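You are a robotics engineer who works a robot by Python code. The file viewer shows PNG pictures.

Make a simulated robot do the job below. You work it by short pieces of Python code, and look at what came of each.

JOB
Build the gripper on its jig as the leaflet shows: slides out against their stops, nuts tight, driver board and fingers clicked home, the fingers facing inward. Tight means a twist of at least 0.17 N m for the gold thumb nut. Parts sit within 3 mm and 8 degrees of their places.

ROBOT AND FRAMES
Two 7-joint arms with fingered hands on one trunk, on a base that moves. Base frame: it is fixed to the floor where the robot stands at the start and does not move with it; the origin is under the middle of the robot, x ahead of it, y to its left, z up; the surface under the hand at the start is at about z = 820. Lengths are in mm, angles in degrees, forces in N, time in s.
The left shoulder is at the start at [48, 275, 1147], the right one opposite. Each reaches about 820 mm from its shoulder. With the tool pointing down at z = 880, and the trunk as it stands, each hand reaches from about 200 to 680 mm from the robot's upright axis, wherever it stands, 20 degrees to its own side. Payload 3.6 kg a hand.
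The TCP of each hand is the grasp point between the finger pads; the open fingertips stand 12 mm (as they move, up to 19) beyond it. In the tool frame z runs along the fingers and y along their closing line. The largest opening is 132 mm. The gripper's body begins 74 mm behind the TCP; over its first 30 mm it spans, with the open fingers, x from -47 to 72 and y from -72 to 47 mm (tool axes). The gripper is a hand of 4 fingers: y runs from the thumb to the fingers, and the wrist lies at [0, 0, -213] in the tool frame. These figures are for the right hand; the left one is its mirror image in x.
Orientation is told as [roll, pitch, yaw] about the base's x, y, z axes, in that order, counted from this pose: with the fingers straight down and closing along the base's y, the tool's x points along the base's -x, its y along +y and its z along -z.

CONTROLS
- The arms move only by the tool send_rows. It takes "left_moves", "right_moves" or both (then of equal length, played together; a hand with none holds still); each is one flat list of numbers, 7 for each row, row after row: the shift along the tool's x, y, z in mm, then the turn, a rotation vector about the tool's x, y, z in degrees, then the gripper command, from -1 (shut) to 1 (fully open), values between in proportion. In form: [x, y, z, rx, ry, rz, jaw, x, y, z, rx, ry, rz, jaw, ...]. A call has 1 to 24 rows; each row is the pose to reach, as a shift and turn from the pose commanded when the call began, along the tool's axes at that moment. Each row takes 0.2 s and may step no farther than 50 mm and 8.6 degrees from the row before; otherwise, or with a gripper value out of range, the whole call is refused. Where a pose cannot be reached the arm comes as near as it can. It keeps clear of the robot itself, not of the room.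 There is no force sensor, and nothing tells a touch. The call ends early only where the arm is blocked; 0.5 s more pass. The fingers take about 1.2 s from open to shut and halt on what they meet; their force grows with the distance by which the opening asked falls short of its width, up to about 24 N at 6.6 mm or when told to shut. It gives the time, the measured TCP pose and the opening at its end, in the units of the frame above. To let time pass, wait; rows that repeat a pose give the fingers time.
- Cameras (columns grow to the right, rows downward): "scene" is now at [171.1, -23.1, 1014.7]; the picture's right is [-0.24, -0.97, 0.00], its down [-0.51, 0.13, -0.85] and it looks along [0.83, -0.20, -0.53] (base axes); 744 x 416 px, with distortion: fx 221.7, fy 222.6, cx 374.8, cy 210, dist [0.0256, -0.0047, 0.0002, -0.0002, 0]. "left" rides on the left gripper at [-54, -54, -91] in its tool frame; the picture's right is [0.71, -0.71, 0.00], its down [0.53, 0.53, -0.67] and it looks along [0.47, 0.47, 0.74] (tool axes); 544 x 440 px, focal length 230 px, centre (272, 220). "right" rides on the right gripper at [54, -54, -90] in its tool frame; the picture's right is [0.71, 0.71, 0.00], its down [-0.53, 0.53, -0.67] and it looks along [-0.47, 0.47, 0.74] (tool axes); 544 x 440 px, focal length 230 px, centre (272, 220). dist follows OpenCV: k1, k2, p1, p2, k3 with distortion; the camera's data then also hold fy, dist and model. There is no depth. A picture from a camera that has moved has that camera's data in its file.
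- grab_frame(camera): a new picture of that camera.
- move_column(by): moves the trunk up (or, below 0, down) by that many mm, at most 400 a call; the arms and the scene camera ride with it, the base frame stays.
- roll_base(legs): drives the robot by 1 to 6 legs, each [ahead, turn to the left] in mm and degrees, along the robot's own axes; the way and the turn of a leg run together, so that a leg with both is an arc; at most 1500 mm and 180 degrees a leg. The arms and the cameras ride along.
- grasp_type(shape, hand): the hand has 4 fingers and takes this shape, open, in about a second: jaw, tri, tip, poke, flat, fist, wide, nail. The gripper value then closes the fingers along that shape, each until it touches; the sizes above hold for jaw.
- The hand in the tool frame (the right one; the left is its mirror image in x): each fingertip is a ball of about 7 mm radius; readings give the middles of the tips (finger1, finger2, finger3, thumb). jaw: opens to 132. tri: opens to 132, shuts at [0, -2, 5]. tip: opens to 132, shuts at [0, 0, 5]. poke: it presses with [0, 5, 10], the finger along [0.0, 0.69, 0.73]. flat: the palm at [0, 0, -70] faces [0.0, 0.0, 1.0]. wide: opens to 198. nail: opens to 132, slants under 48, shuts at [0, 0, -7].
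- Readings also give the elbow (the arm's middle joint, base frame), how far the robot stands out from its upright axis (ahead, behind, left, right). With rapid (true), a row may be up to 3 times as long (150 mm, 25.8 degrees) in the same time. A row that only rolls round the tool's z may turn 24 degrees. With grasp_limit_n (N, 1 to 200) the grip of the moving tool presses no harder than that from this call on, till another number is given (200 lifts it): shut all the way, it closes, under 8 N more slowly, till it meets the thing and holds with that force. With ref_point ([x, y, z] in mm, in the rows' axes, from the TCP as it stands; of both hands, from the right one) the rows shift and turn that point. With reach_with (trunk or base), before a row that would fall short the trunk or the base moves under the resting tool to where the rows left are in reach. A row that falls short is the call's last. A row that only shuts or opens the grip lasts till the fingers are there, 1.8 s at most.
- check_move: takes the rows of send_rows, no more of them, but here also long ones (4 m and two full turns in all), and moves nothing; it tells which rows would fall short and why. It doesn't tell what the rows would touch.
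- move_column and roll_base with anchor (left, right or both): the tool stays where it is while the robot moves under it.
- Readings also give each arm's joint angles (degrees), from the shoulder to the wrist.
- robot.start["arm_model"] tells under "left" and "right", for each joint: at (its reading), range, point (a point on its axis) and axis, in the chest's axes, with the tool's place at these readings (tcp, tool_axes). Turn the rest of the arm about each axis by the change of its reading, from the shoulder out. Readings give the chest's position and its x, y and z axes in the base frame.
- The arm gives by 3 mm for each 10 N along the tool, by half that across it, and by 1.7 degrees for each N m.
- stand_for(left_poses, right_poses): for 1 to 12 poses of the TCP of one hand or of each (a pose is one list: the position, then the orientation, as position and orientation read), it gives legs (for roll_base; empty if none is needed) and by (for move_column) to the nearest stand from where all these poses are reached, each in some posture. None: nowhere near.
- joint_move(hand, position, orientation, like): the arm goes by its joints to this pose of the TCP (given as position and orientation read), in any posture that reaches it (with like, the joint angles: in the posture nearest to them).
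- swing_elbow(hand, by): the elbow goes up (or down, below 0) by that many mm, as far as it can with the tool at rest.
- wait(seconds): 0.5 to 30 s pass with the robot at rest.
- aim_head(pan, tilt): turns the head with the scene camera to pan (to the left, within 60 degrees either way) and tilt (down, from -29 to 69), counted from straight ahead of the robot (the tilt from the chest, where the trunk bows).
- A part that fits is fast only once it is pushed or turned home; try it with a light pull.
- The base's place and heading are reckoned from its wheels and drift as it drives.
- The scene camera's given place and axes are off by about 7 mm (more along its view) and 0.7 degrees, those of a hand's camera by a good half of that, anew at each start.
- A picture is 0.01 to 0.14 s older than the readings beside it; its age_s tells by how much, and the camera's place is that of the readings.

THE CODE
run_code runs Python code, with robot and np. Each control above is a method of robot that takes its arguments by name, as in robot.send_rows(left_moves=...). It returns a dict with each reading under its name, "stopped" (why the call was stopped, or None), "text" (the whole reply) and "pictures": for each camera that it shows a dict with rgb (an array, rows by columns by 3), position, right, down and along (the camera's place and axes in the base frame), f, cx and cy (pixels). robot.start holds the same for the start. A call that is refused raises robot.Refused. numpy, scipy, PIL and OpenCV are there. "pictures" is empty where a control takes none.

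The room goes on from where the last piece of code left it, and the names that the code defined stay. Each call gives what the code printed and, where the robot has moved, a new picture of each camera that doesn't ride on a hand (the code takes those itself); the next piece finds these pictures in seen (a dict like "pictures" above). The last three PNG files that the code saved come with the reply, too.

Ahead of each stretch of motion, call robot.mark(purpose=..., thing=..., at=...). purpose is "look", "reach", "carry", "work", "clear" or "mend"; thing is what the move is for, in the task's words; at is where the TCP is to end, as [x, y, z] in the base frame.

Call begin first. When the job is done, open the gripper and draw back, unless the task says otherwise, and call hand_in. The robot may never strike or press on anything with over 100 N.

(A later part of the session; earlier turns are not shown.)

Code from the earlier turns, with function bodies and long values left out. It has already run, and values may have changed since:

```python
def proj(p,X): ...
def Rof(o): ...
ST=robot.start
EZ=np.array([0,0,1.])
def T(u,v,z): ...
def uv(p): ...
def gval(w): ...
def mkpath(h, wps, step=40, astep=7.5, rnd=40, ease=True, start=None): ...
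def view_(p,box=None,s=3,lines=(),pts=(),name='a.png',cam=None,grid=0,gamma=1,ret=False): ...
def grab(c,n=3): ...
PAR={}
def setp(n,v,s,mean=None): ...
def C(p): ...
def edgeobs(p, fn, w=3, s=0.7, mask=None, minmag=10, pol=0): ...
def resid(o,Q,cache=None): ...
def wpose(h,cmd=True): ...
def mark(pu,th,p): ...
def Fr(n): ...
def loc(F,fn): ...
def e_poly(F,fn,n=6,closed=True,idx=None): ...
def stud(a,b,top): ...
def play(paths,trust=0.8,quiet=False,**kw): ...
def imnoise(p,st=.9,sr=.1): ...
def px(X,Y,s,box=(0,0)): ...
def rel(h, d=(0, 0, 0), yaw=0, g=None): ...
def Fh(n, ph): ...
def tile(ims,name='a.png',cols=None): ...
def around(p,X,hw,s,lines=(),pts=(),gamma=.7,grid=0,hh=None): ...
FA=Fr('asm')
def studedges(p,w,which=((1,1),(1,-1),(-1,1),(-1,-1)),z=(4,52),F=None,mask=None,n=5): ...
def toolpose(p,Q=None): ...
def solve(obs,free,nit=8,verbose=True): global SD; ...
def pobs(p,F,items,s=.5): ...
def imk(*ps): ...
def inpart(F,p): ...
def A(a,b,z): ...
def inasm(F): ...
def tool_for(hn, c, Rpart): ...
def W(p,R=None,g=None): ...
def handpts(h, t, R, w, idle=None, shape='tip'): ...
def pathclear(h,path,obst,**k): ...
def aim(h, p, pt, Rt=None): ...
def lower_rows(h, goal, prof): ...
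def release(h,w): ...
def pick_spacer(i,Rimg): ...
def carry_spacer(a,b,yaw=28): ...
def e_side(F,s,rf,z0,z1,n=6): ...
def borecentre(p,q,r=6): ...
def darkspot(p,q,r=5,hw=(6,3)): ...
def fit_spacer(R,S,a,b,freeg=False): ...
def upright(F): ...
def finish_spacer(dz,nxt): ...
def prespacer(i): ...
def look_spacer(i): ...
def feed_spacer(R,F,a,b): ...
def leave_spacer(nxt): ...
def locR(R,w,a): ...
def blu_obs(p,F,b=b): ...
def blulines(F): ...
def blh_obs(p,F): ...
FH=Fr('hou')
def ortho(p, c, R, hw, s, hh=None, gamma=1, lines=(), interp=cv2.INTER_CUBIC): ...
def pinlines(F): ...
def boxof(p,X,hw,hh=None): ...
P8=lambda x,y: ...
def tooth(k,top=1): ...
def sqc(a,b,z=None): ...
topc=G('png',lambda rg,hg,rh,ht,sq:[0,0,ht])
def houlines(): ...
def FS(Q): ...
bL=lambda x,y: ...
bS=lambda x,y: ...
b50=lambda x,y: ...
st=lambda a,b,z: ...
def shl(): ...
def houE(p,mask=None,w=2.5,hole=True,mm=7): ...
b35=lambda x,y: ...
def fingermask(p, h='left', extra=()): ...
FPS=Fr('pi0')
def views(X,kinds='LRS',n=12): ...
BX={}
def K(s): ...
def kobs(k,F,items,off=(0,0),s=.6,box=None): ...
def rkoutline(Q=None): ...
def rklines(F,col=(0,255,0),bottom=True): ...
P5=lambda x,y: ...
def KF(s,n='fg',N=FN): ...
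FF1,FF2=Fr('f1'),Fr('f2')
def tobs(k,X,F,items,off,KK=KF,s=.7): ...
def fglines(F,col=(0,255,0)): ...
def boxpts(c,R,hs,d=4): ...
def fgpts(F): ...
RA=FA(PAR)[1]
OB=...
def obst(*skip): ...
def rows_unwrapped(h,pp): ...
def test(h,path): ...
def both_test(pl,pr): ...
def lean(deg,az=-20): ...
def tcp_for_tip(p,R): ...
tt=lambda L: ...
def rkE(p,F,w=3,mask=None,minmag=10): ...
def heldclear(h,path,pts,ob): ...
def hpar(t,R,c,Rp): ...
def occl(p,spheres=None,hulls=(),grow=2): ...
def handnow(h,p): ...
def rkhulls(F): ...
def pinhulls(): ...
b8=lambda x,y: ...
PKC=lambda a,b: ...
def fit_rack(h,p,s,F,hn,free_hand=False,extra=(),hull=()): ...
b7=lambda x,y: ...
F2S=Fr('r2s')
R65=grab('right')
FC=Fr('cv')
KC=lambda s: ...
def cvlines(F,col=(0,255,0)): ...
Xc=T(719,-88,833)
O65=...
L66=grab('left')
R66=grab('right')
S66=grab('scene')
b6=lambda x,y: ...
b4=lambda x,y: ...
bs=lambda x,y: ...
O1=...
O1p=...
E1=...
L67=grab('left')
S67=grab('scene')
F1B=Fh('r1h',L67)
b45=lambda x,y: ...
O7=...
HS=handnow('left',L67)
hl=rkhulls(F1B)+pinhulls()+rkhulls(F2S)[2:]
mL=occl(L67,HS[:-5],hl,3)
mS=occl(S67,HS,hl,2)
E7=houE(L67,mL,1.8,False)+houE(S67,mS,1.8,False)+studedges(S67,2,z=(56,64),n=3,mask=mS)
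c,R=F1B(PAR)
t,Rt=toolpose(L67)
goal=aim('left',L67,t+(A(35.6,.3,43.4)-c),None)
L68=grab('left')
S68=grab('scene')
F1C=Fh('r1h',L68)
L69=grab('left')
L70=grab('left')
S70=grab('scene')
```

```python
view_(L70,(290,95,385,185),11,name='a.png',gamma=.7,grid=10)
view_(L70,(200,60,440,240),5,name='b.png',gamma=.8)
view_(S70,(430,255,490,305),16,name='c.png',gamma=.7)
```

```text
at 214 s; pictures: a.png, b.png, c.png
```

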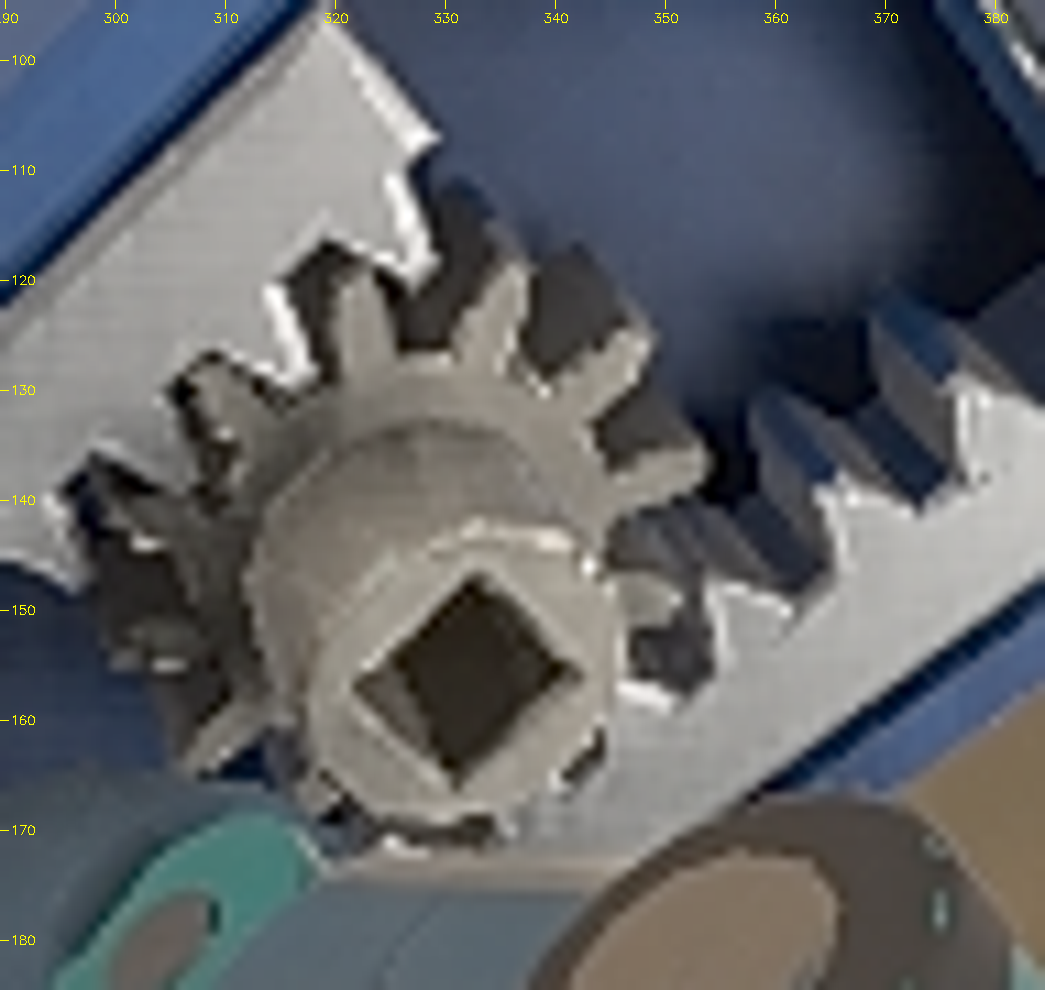

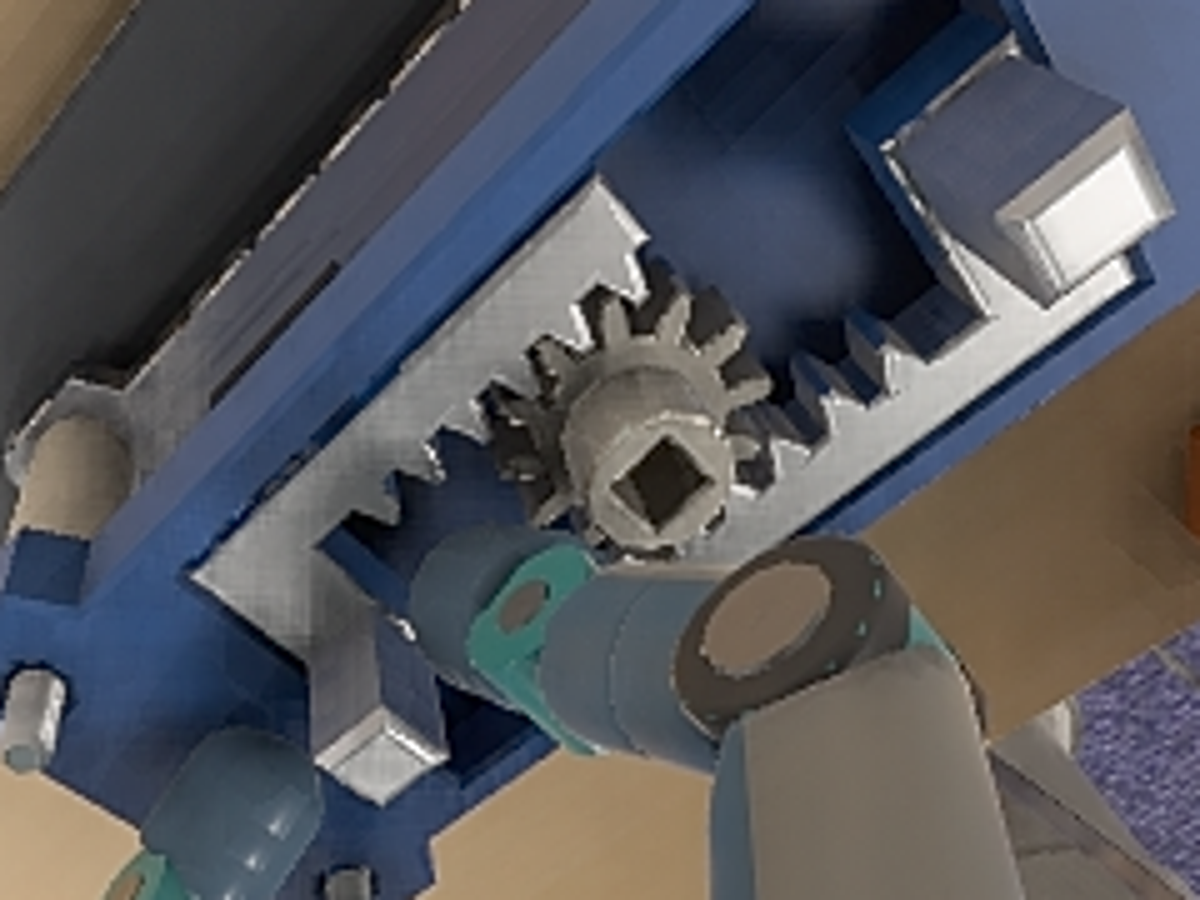

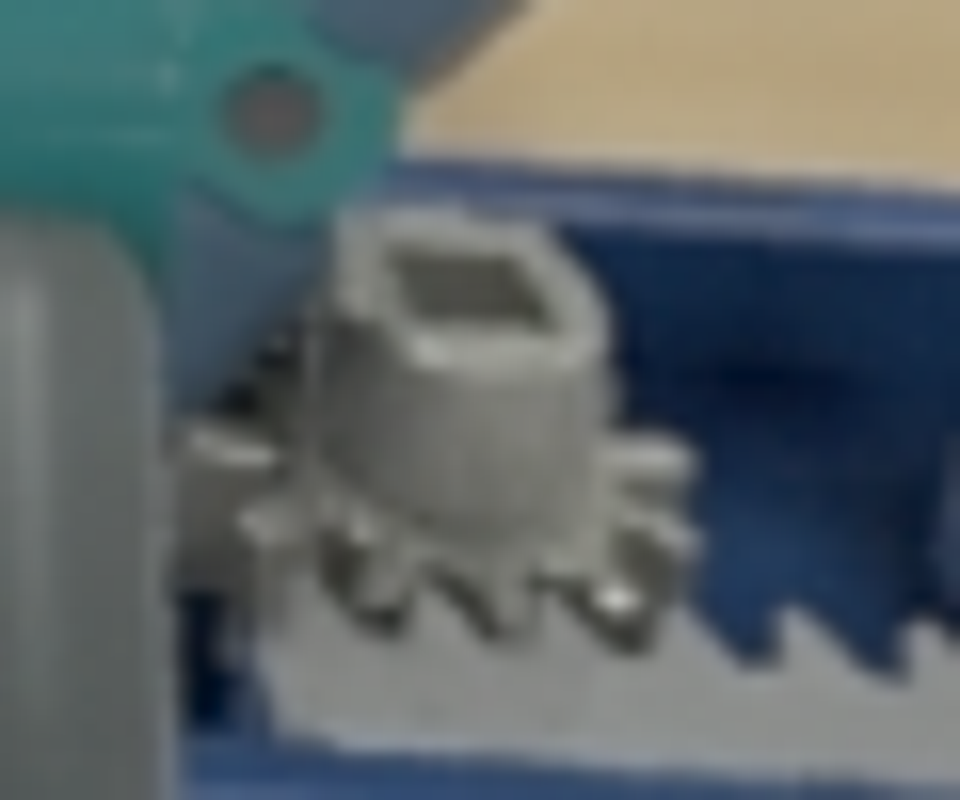

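```python
b11=lambda x,y:px(x,y,11,(290,95));b5=lambda x,y:px(x,y,5,(200,60));BX['L70']=((200,60),5);BX['S70']=((370,215),6)
setp('pi0',PAR['pi0']+[0,0,0,5],[.6,.6,.3,6]);setp('r2s',PAR['r2s'],[1,1,.3,1]);setp('hou',PAR['hou'],[1,1,.2,.5,.1,.1]);setp('r1s',np.r_[A(37.5,0,44),250],[1,1,.5,1.5]);F1S=Fr('r1s')
def near_tooth(p,q): return min(range(12),key=lambda k:np.linalg.norm(proj(C(p),loc(FPS,tooth(k))(PAR))[0]-q))
def near_sq(p,q): return min([(a,b) for a in(1,-1) for b in(1,-1)],key=lambda k:np.linalg.norm(proj(C(p),loc(FPS,sqc(*k))(PAR))[0]-q))
O70=pobs(L70,FH,[(PKC(1,-1),b5(177,574)),(PKC(-1,1),b5(1156,284)),(PKC(1,1),b5(461,789))],.6)+pobs(L70,FA,[(stud(1,-1,1),b5(22,752))],.8)
O70+=kobs('L70',F1S,[('-a0,yb,h',191,577),('xe,yb,h',598,172),('xe,yr,h',650,238),('a1,yr,h',314,547),('t0,yt,h',396,524),('t0+pi,yt,h',441,480),('t0+5*pi,yt,h',644,298),('-p,p,H-1.5',313,760),('p,p,H-1.5',383,706),('p,-p,H-1.5',451,757)],s=.5)
O70+=kobs('L70',F2S,[('a1,yr,h',988,317),('-a0,yb,h',1137,279),('a1,-ay,h',881,146),('-a0,-ay,h',1012,33),('p,-p,H-1.5',996,214),('-p,-p,H-1.5',1128,106),('-p,p,H-1.5',1176,214),('p,p,H-1.5',1047,310)],s=.5)
O70+=pobs(L70,FPS,[(topc,b11(467,680))],.4)
O70+=pobs(S70,FH,[(PKC(1,1),bs(238,497)),(PKC(-1,1),bs(908,556))],.5)+kobs('S70',F2S,[('0,0,H',811,324)])+pobs(S70,FPS,[(topc,px(470,285,16,(430,255)))],.5)+studedges(S70,2,which=((1,1),(-1,1),(-1,-1)),z=(56,64),n=3)
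fr=['hou','pi0','r1s','r2s']+imk(L70,S70);solve(O70,fr,verbose=False)
tp=[b11(*q) for q in((358,270),(520,262),(644,333),(707,460),(205,372),(188,765))];sq_=[b11(*q) for q in((477,567),(586,678),(455,792),(350,683))]
O70+=pobs(L70,FPS,[(tooth(near_tooth(L70,q)),q) for q in tp]+[(sqc(*near_sq(L70,q)),q) for q in sq_],.5)
solve(O70,fr,verbose=False);print([np.round(resid(x,PAR),1).tolist() for x in O70[:-10]],[np.round(resid(x,PAR),1).tolist() for x in O70[-10:]])
for n,F in(('hou',FH),('pin',FPS),('r1',F1S),('r2',F2S)): print(n,inasm(F))
```

```text
[[0.8, 0.3], [-0.5, -0.4], [0.0, -0.6], [0.0, 2.5], [0.0, 0.1], [0.4, 0.7], [-0.9, -0.8], [-0.3, -0.5], [0.1, -0.3], [-0.0, 0.4], [-0.2, 0.3], [0.8, 0.0], [0.3, -0.0], [-0.4, -0.4], [-0.1, 0.9], [0.3, 0.2], [0.7, 0.9], [1.3, 0.2], [-0.1, -0.3], [-0.1, -0.0], [-0.5, -0.9], [-0.0, -1.1], [-0.0, 0.3], [-0.4, -0.3], [0.3, 0.1], [-0.3, -0.1], [-0.2, 0.2], [0.6, 0.1, 0.2, 0.2], [0.7, 0.6, 0.8, -0.7, -0.7, -0.6], [0.3, 0.6, 0.6, -0.6, -0.9, -0.8]] [[-0.4, 0.1], [0.4, -0.6], [1.2, -0.4], [0.6, 0.2], [-0.3, -0.3], [-0.4, 0.8], [0.4, 0.5], [-0.2, -0.4], [-0.1, -0.4], [-0.0, 1.0]]
hou (array([ 0.09,  0.52, 53.66]), array([ 0.19, -0.08, -0.64]))
pin (array([-0.33,  0.09, 43.89]), array([   0.  ,    0.  , -176.69]))
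r1 (array([36.9 ,  0.2 , 44.52]), array([  0.  ,   0.  , 179.53]))
r2 (array([-36.34,   0.83,  44.39]), array([ 0.  ,  0.  , -0.45]))
at 214 s; pictures: none, as the robot has not moved
```

```python
view_(R66,None,2.4,cam=C(R66),name='a.png',gamma=.6)
view_(R66,None,2.4,cam=C(R66),lines=cvlines(FC),name='b.png',gamma=.6)
tile([around(S66,Xc,90,6,gamma=.6,hh=40),around(S66,Xc,90,6,gamma=.6,hh=40,lines=cvlines(FC))],'c.png',1);print(boxof(S66,Xc,90,40))
```

```text
(np.float64(516.0), np.float64(214.0))
at 214 s; pictures: a.png, b.png, c.png
```

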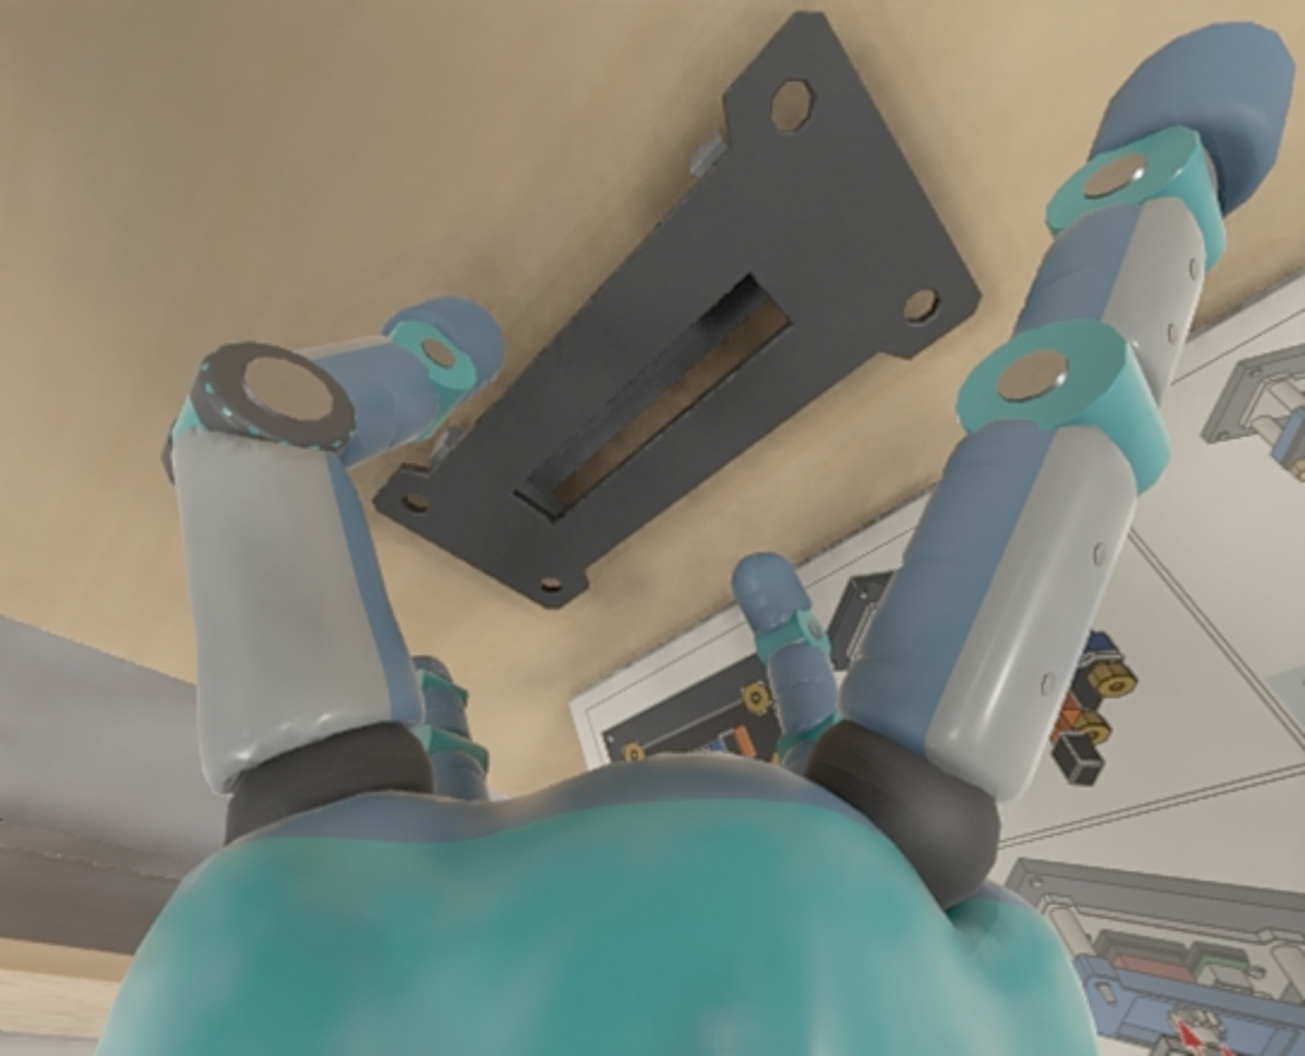

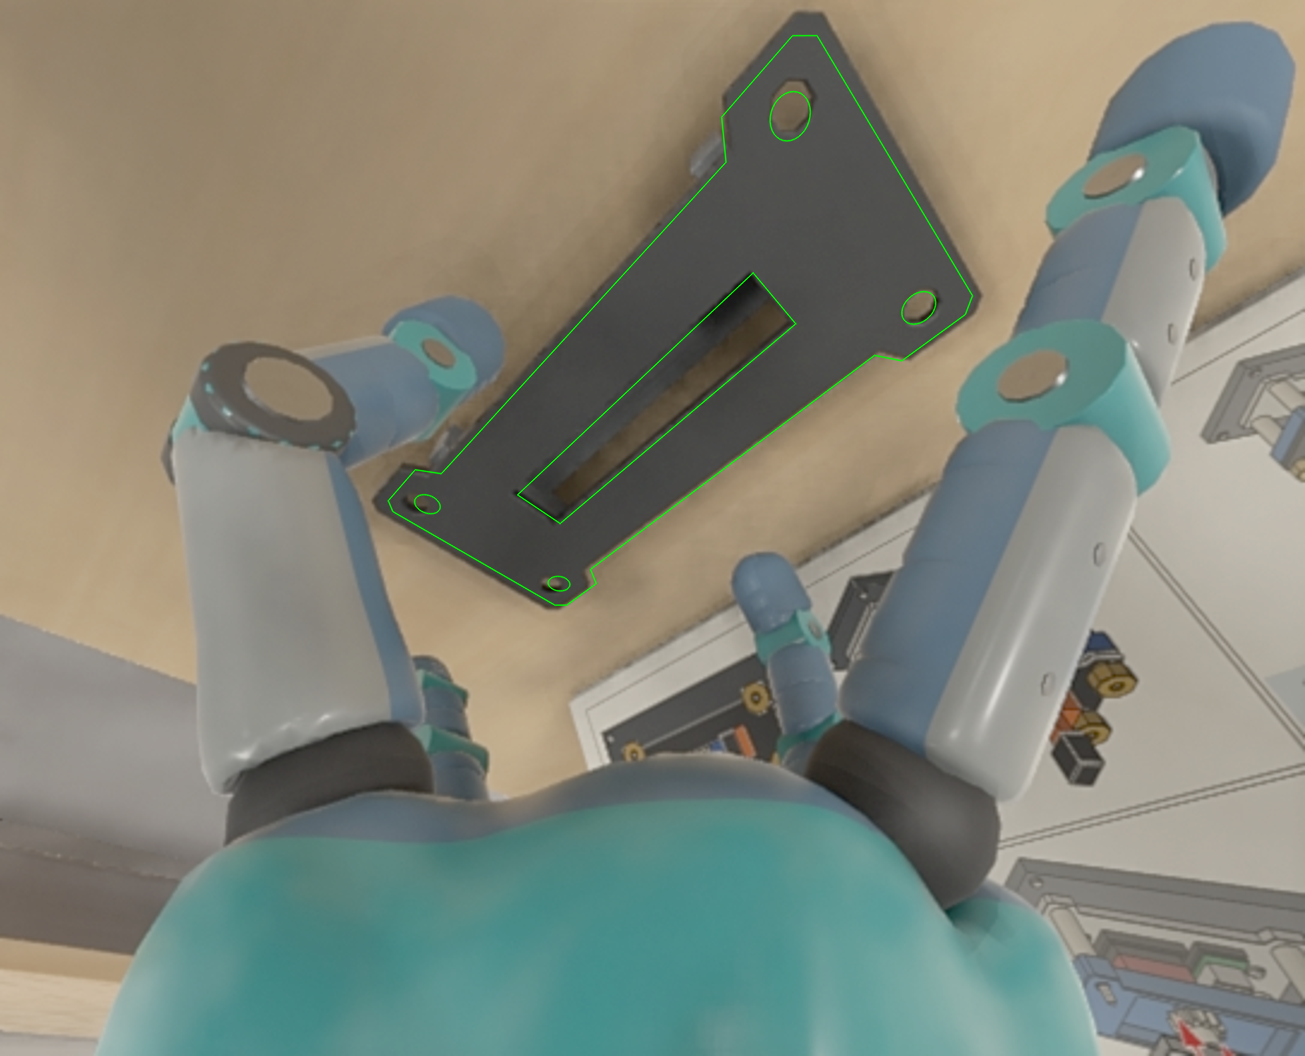

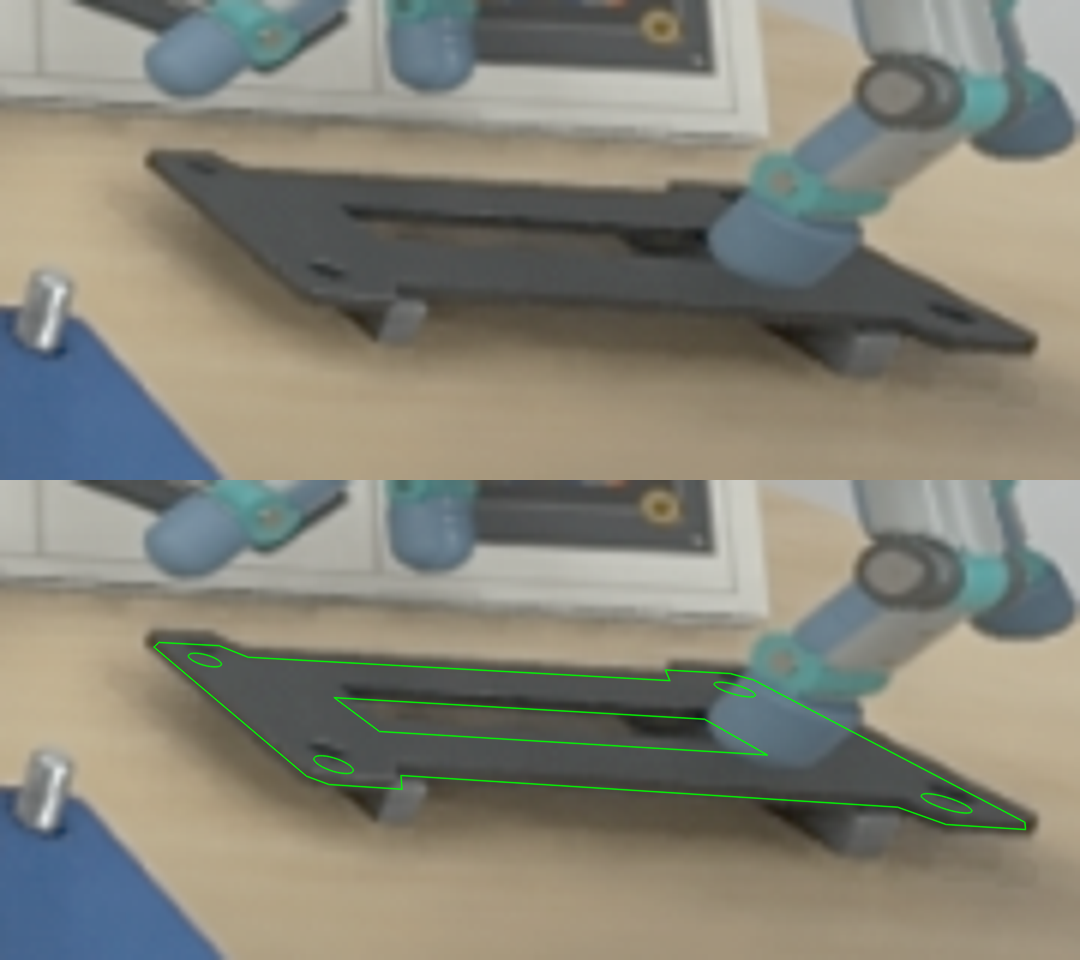

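```python
BX['R66']=((0,0),2.4);BX['S66c']=((516,214),6)
def cobs(p,F,items,box,s=.5): return pobs(p,F,[(KC(e),px(x,y,box[1],box[0])) for e,x,y in items],s)
OC=cobs(R66,FC,[('ha,hb,0',793,105),('ha,-hb,0',922,306),('-ha,hb,0',416,504),('-ha,-hb,0',551,585),('sl,sw,0',751,272),('sl,-sw,0',793,323),('-sl,-sw,0',553,523),('-sl,sw,0',512,492)],BX['R66'])
OC+=cobs(S66,FC,[('ha,-hb,0',200,167),('ha,hb,0',326,269),('-ha,hb,0',951,312),('sl,-sw,0',340,206)],BX['S66c'],.6)
setp('cvg',[66.05,25,43.5,7.8,3,3.7,28,76.5,34.5],[.1,.1,1,1,.7,.4,1,1,1])
solve(OC,['cv','cvg']+imk(R66,S66),verbose=False)
def cvE(p,F,w=2,mask=None,minmag=15):
    c,R=F(PAR);d=R.T@(C(p)['position']-c);out=[]
    for s in(1,-1):
        z='-th' if s*d[1]>28 else '0';out.append(edgeobs(p,e_poly(F,KC('[[-45,%d*wa,%s],[45,%d*wa,%s]]'%(s,z,s,z)),10,False),w,mask=mask,minmag=minmag))
        z='-th' if s*d[0]>76 else '0';out.append(edgeobs(p,e_poly(F,KC('[[%d*ea,-28,%s],[%d*ea,28,%s]]'%(s,z,s,z)),8,False),w,mask=mask,minmag=minmag))
    return out
for it in range(2):
    EC=cvE(R66,FC)+cvE(S66,FC)
    solve(OC+EC,['cv','cvg']+imk(R66,S66),verbose=it==1)
print([np.round(resid(x,PAR),1).tolist() for x in OC],uv(PAR['cv'][:3]),inpart(FC,R66))
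view_(R66,(140,0,420,270),3.6,cam=C(R66),lines=cvlines(FC),name='b.png',gamma=.6)
```

```text
cv [ 644.31 -326.75  836.13   69.33   -0.08    0.06] +- [0.78 0.85 0.78 0.15 0.24 0.31]
cvg [66.06 24.99 43.16  7.71  3.26  3.7  27.8  76.74 34.5 ] +- [0.1  0.09 0.19 0.16 0.52 0.4  0.15 0.19 1.  ]
[[0.1, 0.2], [0.1, 0.1], [-0.0, -0.2], [0.0, 0.3], [-0.1, -0.1], [-0.3, -0.1], [0.2, -0.3], [-0.3, 0.6], [0.2, 0.2], [0.3, 0.4], [-0.1, 0.1], [-0.8, 0.1]] [717.21 -86.68 836.13] (array([-0.98, -2.57, 30.84]), array([   0.03,    0.18, -179.41]))
at 214 s; pictures: b.png
```

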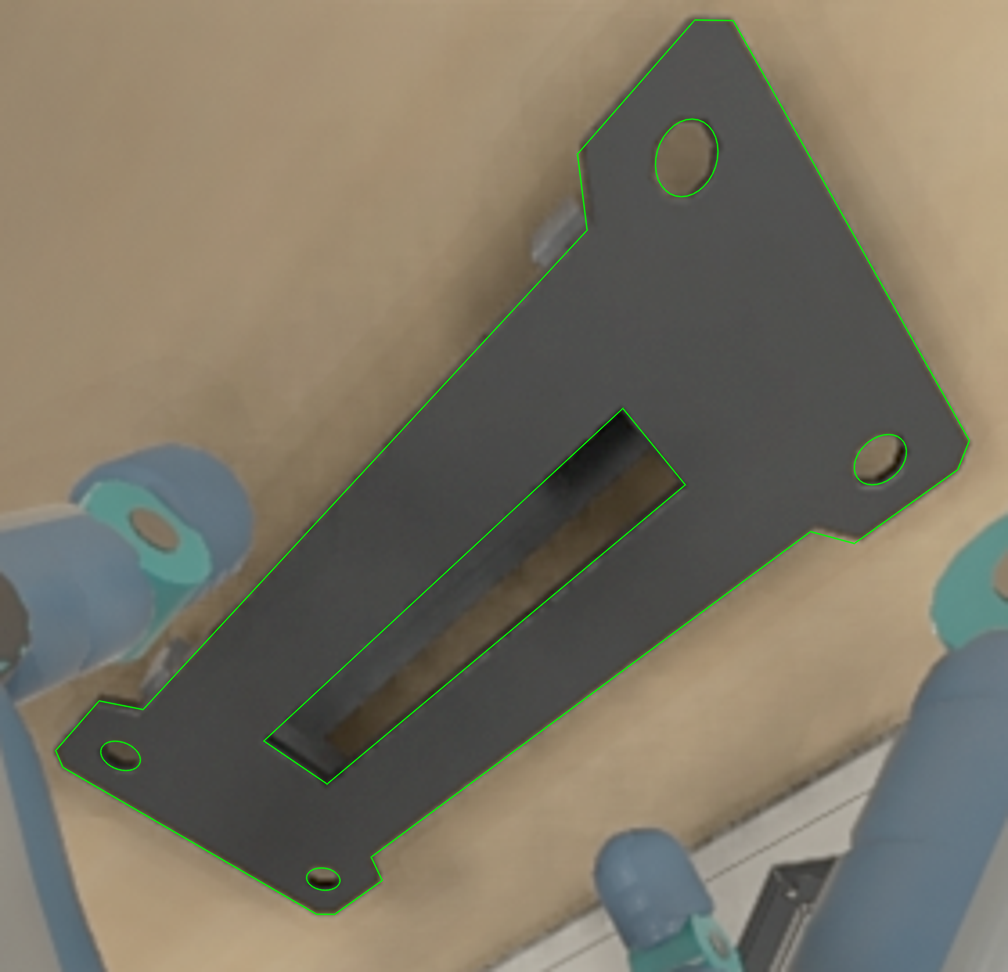

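```python
setp('cvg',PAR['cvg'],[.05,.05,.15,.15,.4,.3,.12,.15,1])
OB['post1']=boxpts(A(37,.2,62),RA,[5,5,10])
cc,Rcv=FC(PAR);yc=PAR['cv'][3]+180
goal=aim('right',R66,cc+3.2*EZ,Rof([0,0,yc]))
pr=lower_rows('right',goal,[(.4,22),(.8,14),(1,7),(1,2),(1,0)])
cf,Rf=FF1(PAR);yf=PAR['f1'][3]-90;bl=cf+Rf@[6,0,0]
tl,Rl=wpose('left')
pl=mkpath('left',[W(tl+38*EZ,Rl,gval(22)),W(T(580,350,950),Rof([0,0,25]),gval(28)),W(bl+T(-3,-12,105),Rof([0,0,yf-8]),gval(28)),W(bl+80*EZ,Rof([0,0,yf]),gval(28))],step=30,astep=8.3,rnd=25)
print(len(pl),both_test(pl,pr),pathclear('left',pl,obst(),idle=((96,-9),)))
mark('reach','cover',cc+3.2*EZ)
play({'left':pl,'right':pr},trust=0)
R71=grab('right');L71=grab('left');S71=grab('scene')
for p in(R71,L71,S71): imnoise(p)
for it,w in enumerate((5,2.5,2)):
    m=occl(R71,handnow('right',R71)[:-5],(),3);solve(cvE(R71,FC,w,m),imk(R71),verbose=False)
print(inpart(FC,R71),PAR[imk(R71)[0]])
view_(R71,(100,0,480,300),3,cam=C(R71),lines=cvlines(FC),name='a.png',gamma=.6)
view_(S71,(330,215,570,345),5,cam=C(S71),name='b.png',gamma=.8)
```

```text
14 ['every row is in reach'] [ 4.9 19.4 23.1 29.6 39.1 56.1 53.9 54.  57.8 63.5 51.  37.8 22.3 14.8]
left t 217.6 uvz [606.  454.7 900.5] eul [-0.1 -0.2 74.9] err(uvz) cam [ 1.2 -0.5  0.2] read [0.7 0.6 0.5] [ 0.1 -0.1  0. ] w 26.9 q [ 67  67 -63 124 -94  88  80]
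right t 217.6 uvz [716.1 -87.8 840.2] eul [   0.     0.  -110.6] err(uvz) cam [-0.7 -0.7  1.5] read [-0.5  0.5  0.3] [ 0.1 -0.1  0. ] w 75.1 q [  69   51  -68   81  -98   83 -141]
(array([0.75, 0.29, 3.35]), array([   0.06,    0.16, -179.89])) [ 1.32  1.42 -0.68  0.05 -0.02  0.03]
at 218 s; pictures: scene, a.png, b.png
```

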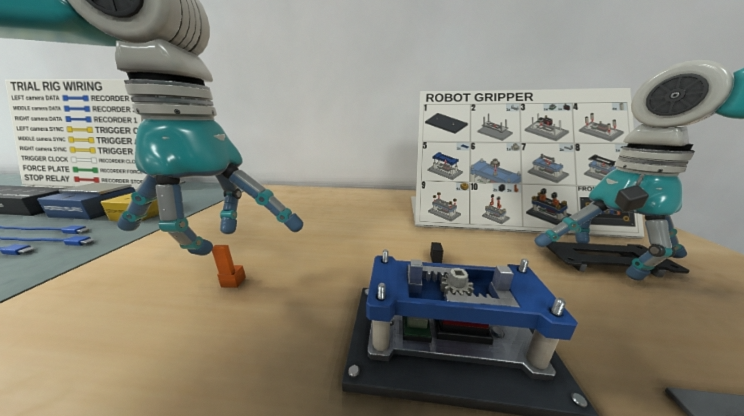

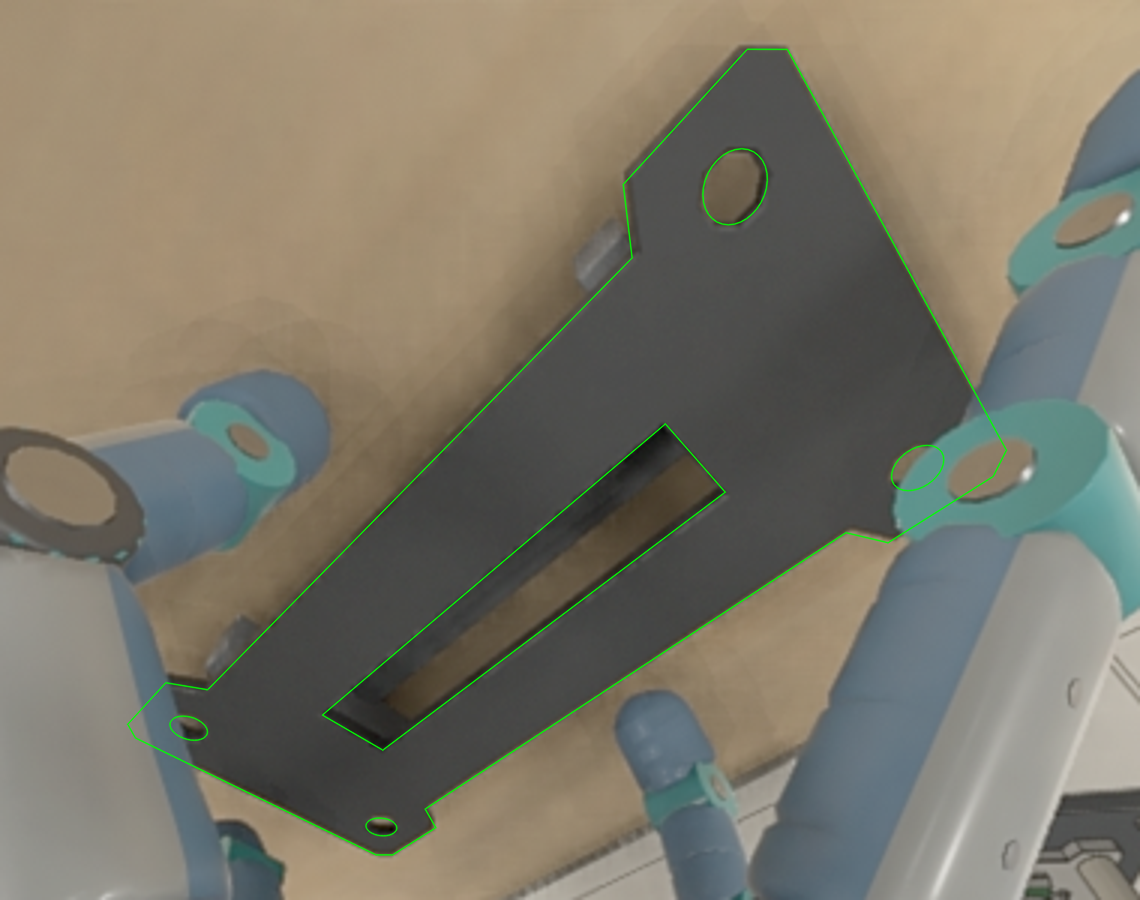

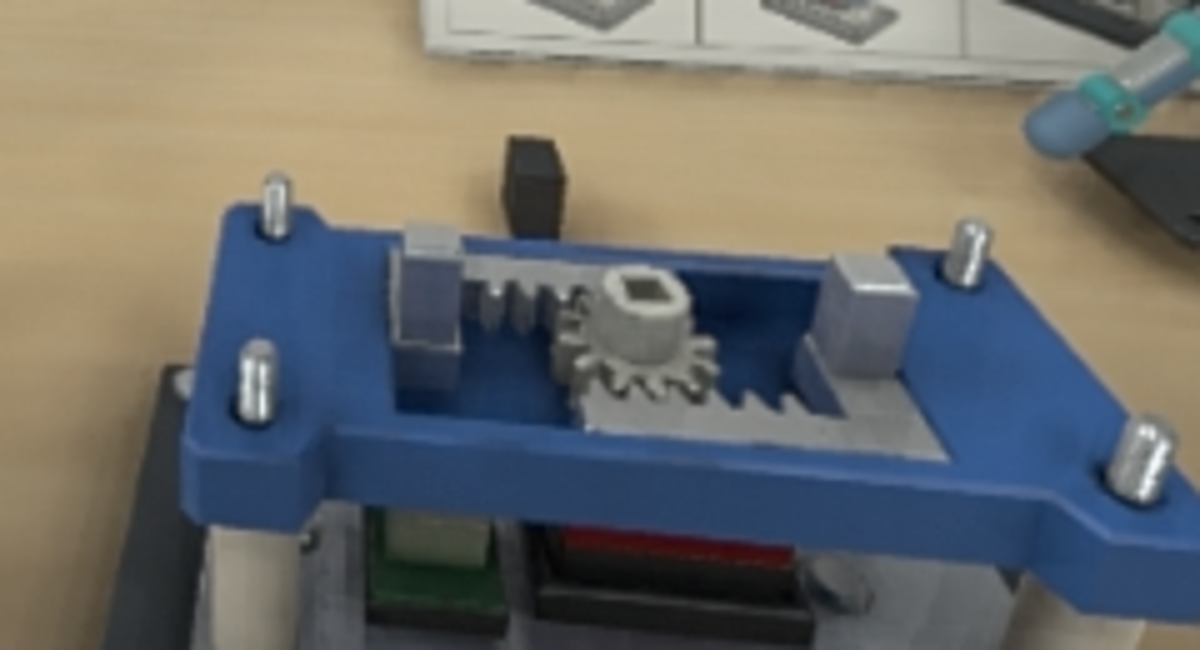

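```python
play({'right':[rel('right',g=-1)]},trust=0,grasp_limit_n=12);print(ST['right_fingertips'])
R72=grab('right');imnoise(R72)
view_(R72,(100,0,480,300),3,cam=C(R72),name='a.png',gamma=.6)
```

```text
right t 219.3 uvz [716.1 -87.9 840. ] eul [   0.     0.  -110.6] err(uvz) cam [-0.7 -0.9  1.3] read [-0.6  0.4  0.1] [ 0.1 -0.   0. ] w 51.8 q [  69   51  -68   81  -98   83 -141]
[[89.7, 0.1, -3.3], [-0.2, 32.1, 5.2], [-90.3, 0.2, -3.8], [-0.4, -32.2, 5.7]]
at 219 s; pictures: scene, a.png
```

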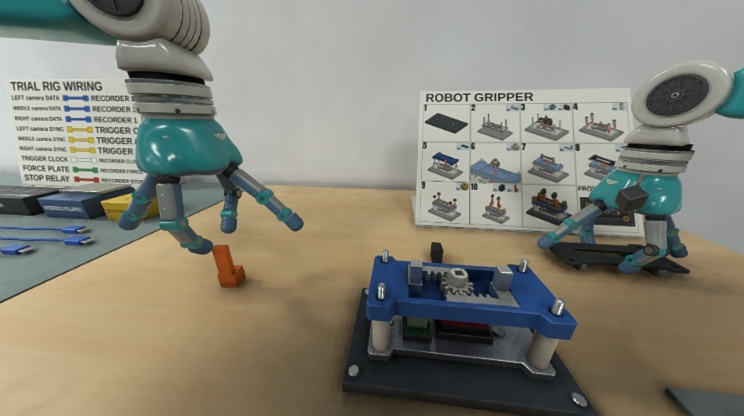

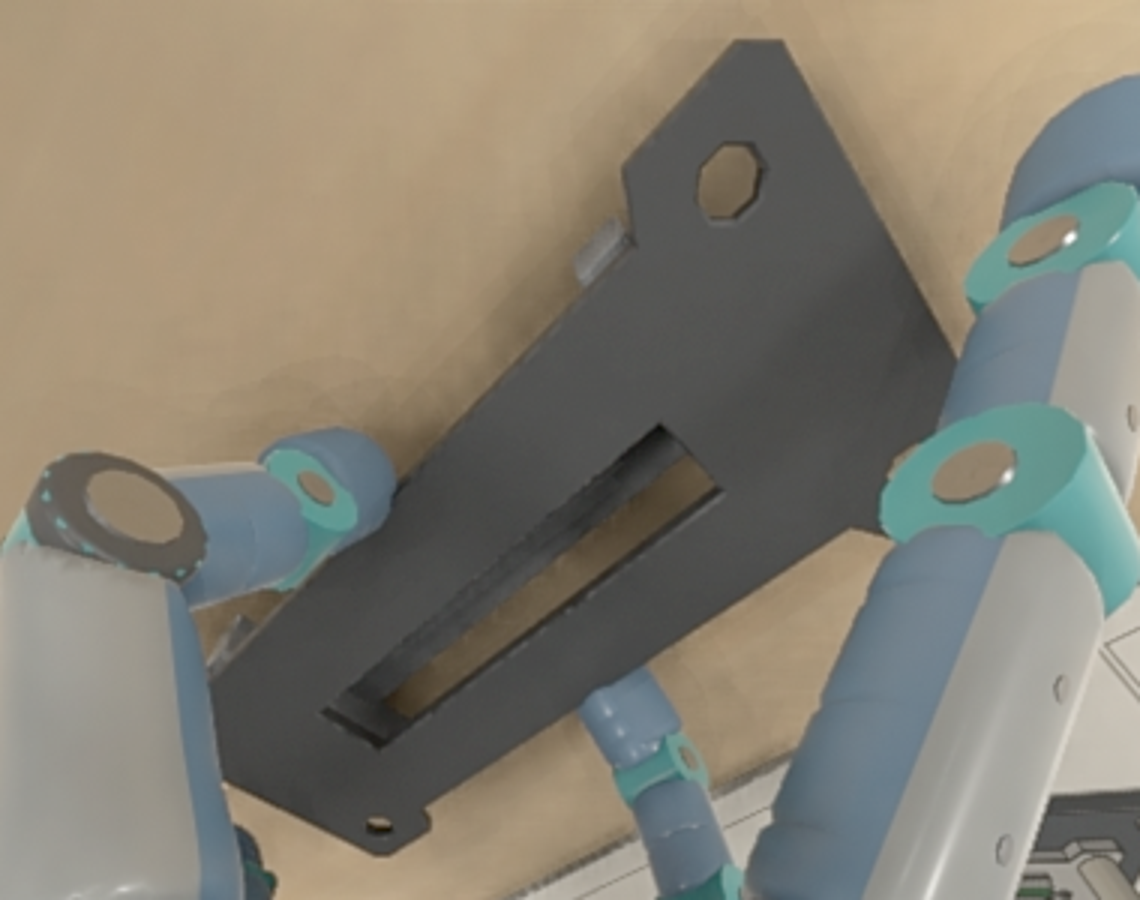

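```python
t,R=toolpose(R71);setp('cvh',hpar(t,R,cc,Rcv),[1.5,1.5,1.5,2,3,3])
cvp=np.array([[a,b,-3] for a in np.linspace(-77,77,15) for b in(-34,-14,14,34)]);cpt=(cc+cvp@Rcv.T-t)@R
pt,Rt=tool_for('cvh',A(0,0,83),RA)
tr=wpose('right')[0]
pr=mkpath('right',[W(tr+T(-2,2,45),wpose('right')[1]),W(T(665,0,935),Rt),W(pt+T(12,-22,14),Rt),W(pt,Rt)],step=30,rnd=35)
print(len(pr),test('right',pr),pathclear('right',pr,obst('cover')),heldclear('right',pr,cpt,obst('cover')),pathclear('right',pr,handpts('left',*wpose('left'),28)))
mark('carry','cover',A(0,0,60))
play({'right':pr})
R73=grab('right');S73=grab('scene')
for p in(R73,S73): imnoise(p)
FCH=Fh('cvh',R73);print(inasm(FCH),ST['right_fingertips'])
view_(R73,(100,0,480,300),3.2,cam=C(R73),lines=cvlines(FCH,(255,255,0))+houlines(),name='a.png',gamma=.6)
view_(R73,(100,0,480,300),3.2,cam=C(R73),name='c.png',gamma=.6)
view_(S73,(340,195,600,345),5,cam=C(S73),name='b.png',gamma=.7)
```

```text
14 every row is in reach [ 70.6  86.4 104.6 107.7  92.1  77.   61.9  50.4  40.9  26.6  21.6  15.9  16.1   9.6] [64.2 80.  98.3 97.9 76.5 57.6 43.  31.5 26.4 23.  21.  21.7 14.6 11.6] [351.  341.9 319.3 295.  271.3 246.7 221.1 195.7 171.3 148.2 127.  108.8  92.2  85.8]
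right t 222.8 uvz [553.7 185.  926. ] eul [   0.1    0.4 -109.8] err(uvz) cam [ 1.9 -0.2  0.5] read [0.5 0.4 1.5] [ 0.2 -0.1  0.1] w 51.7 q [ 84  27 -68 109 -94  94 -87]
(array([-0.17, -1.88, 83.47]), array([-0.04, -0.27,  0.08])) [[81.9, 0.6, 0.6], [-0.2, 32.1, 5.2], [-80.7, -0.5, 1.1], [-0.4, -32.2, 5.7]]
at 223 s; pictures: scene, a.png, c.png, b.png
```

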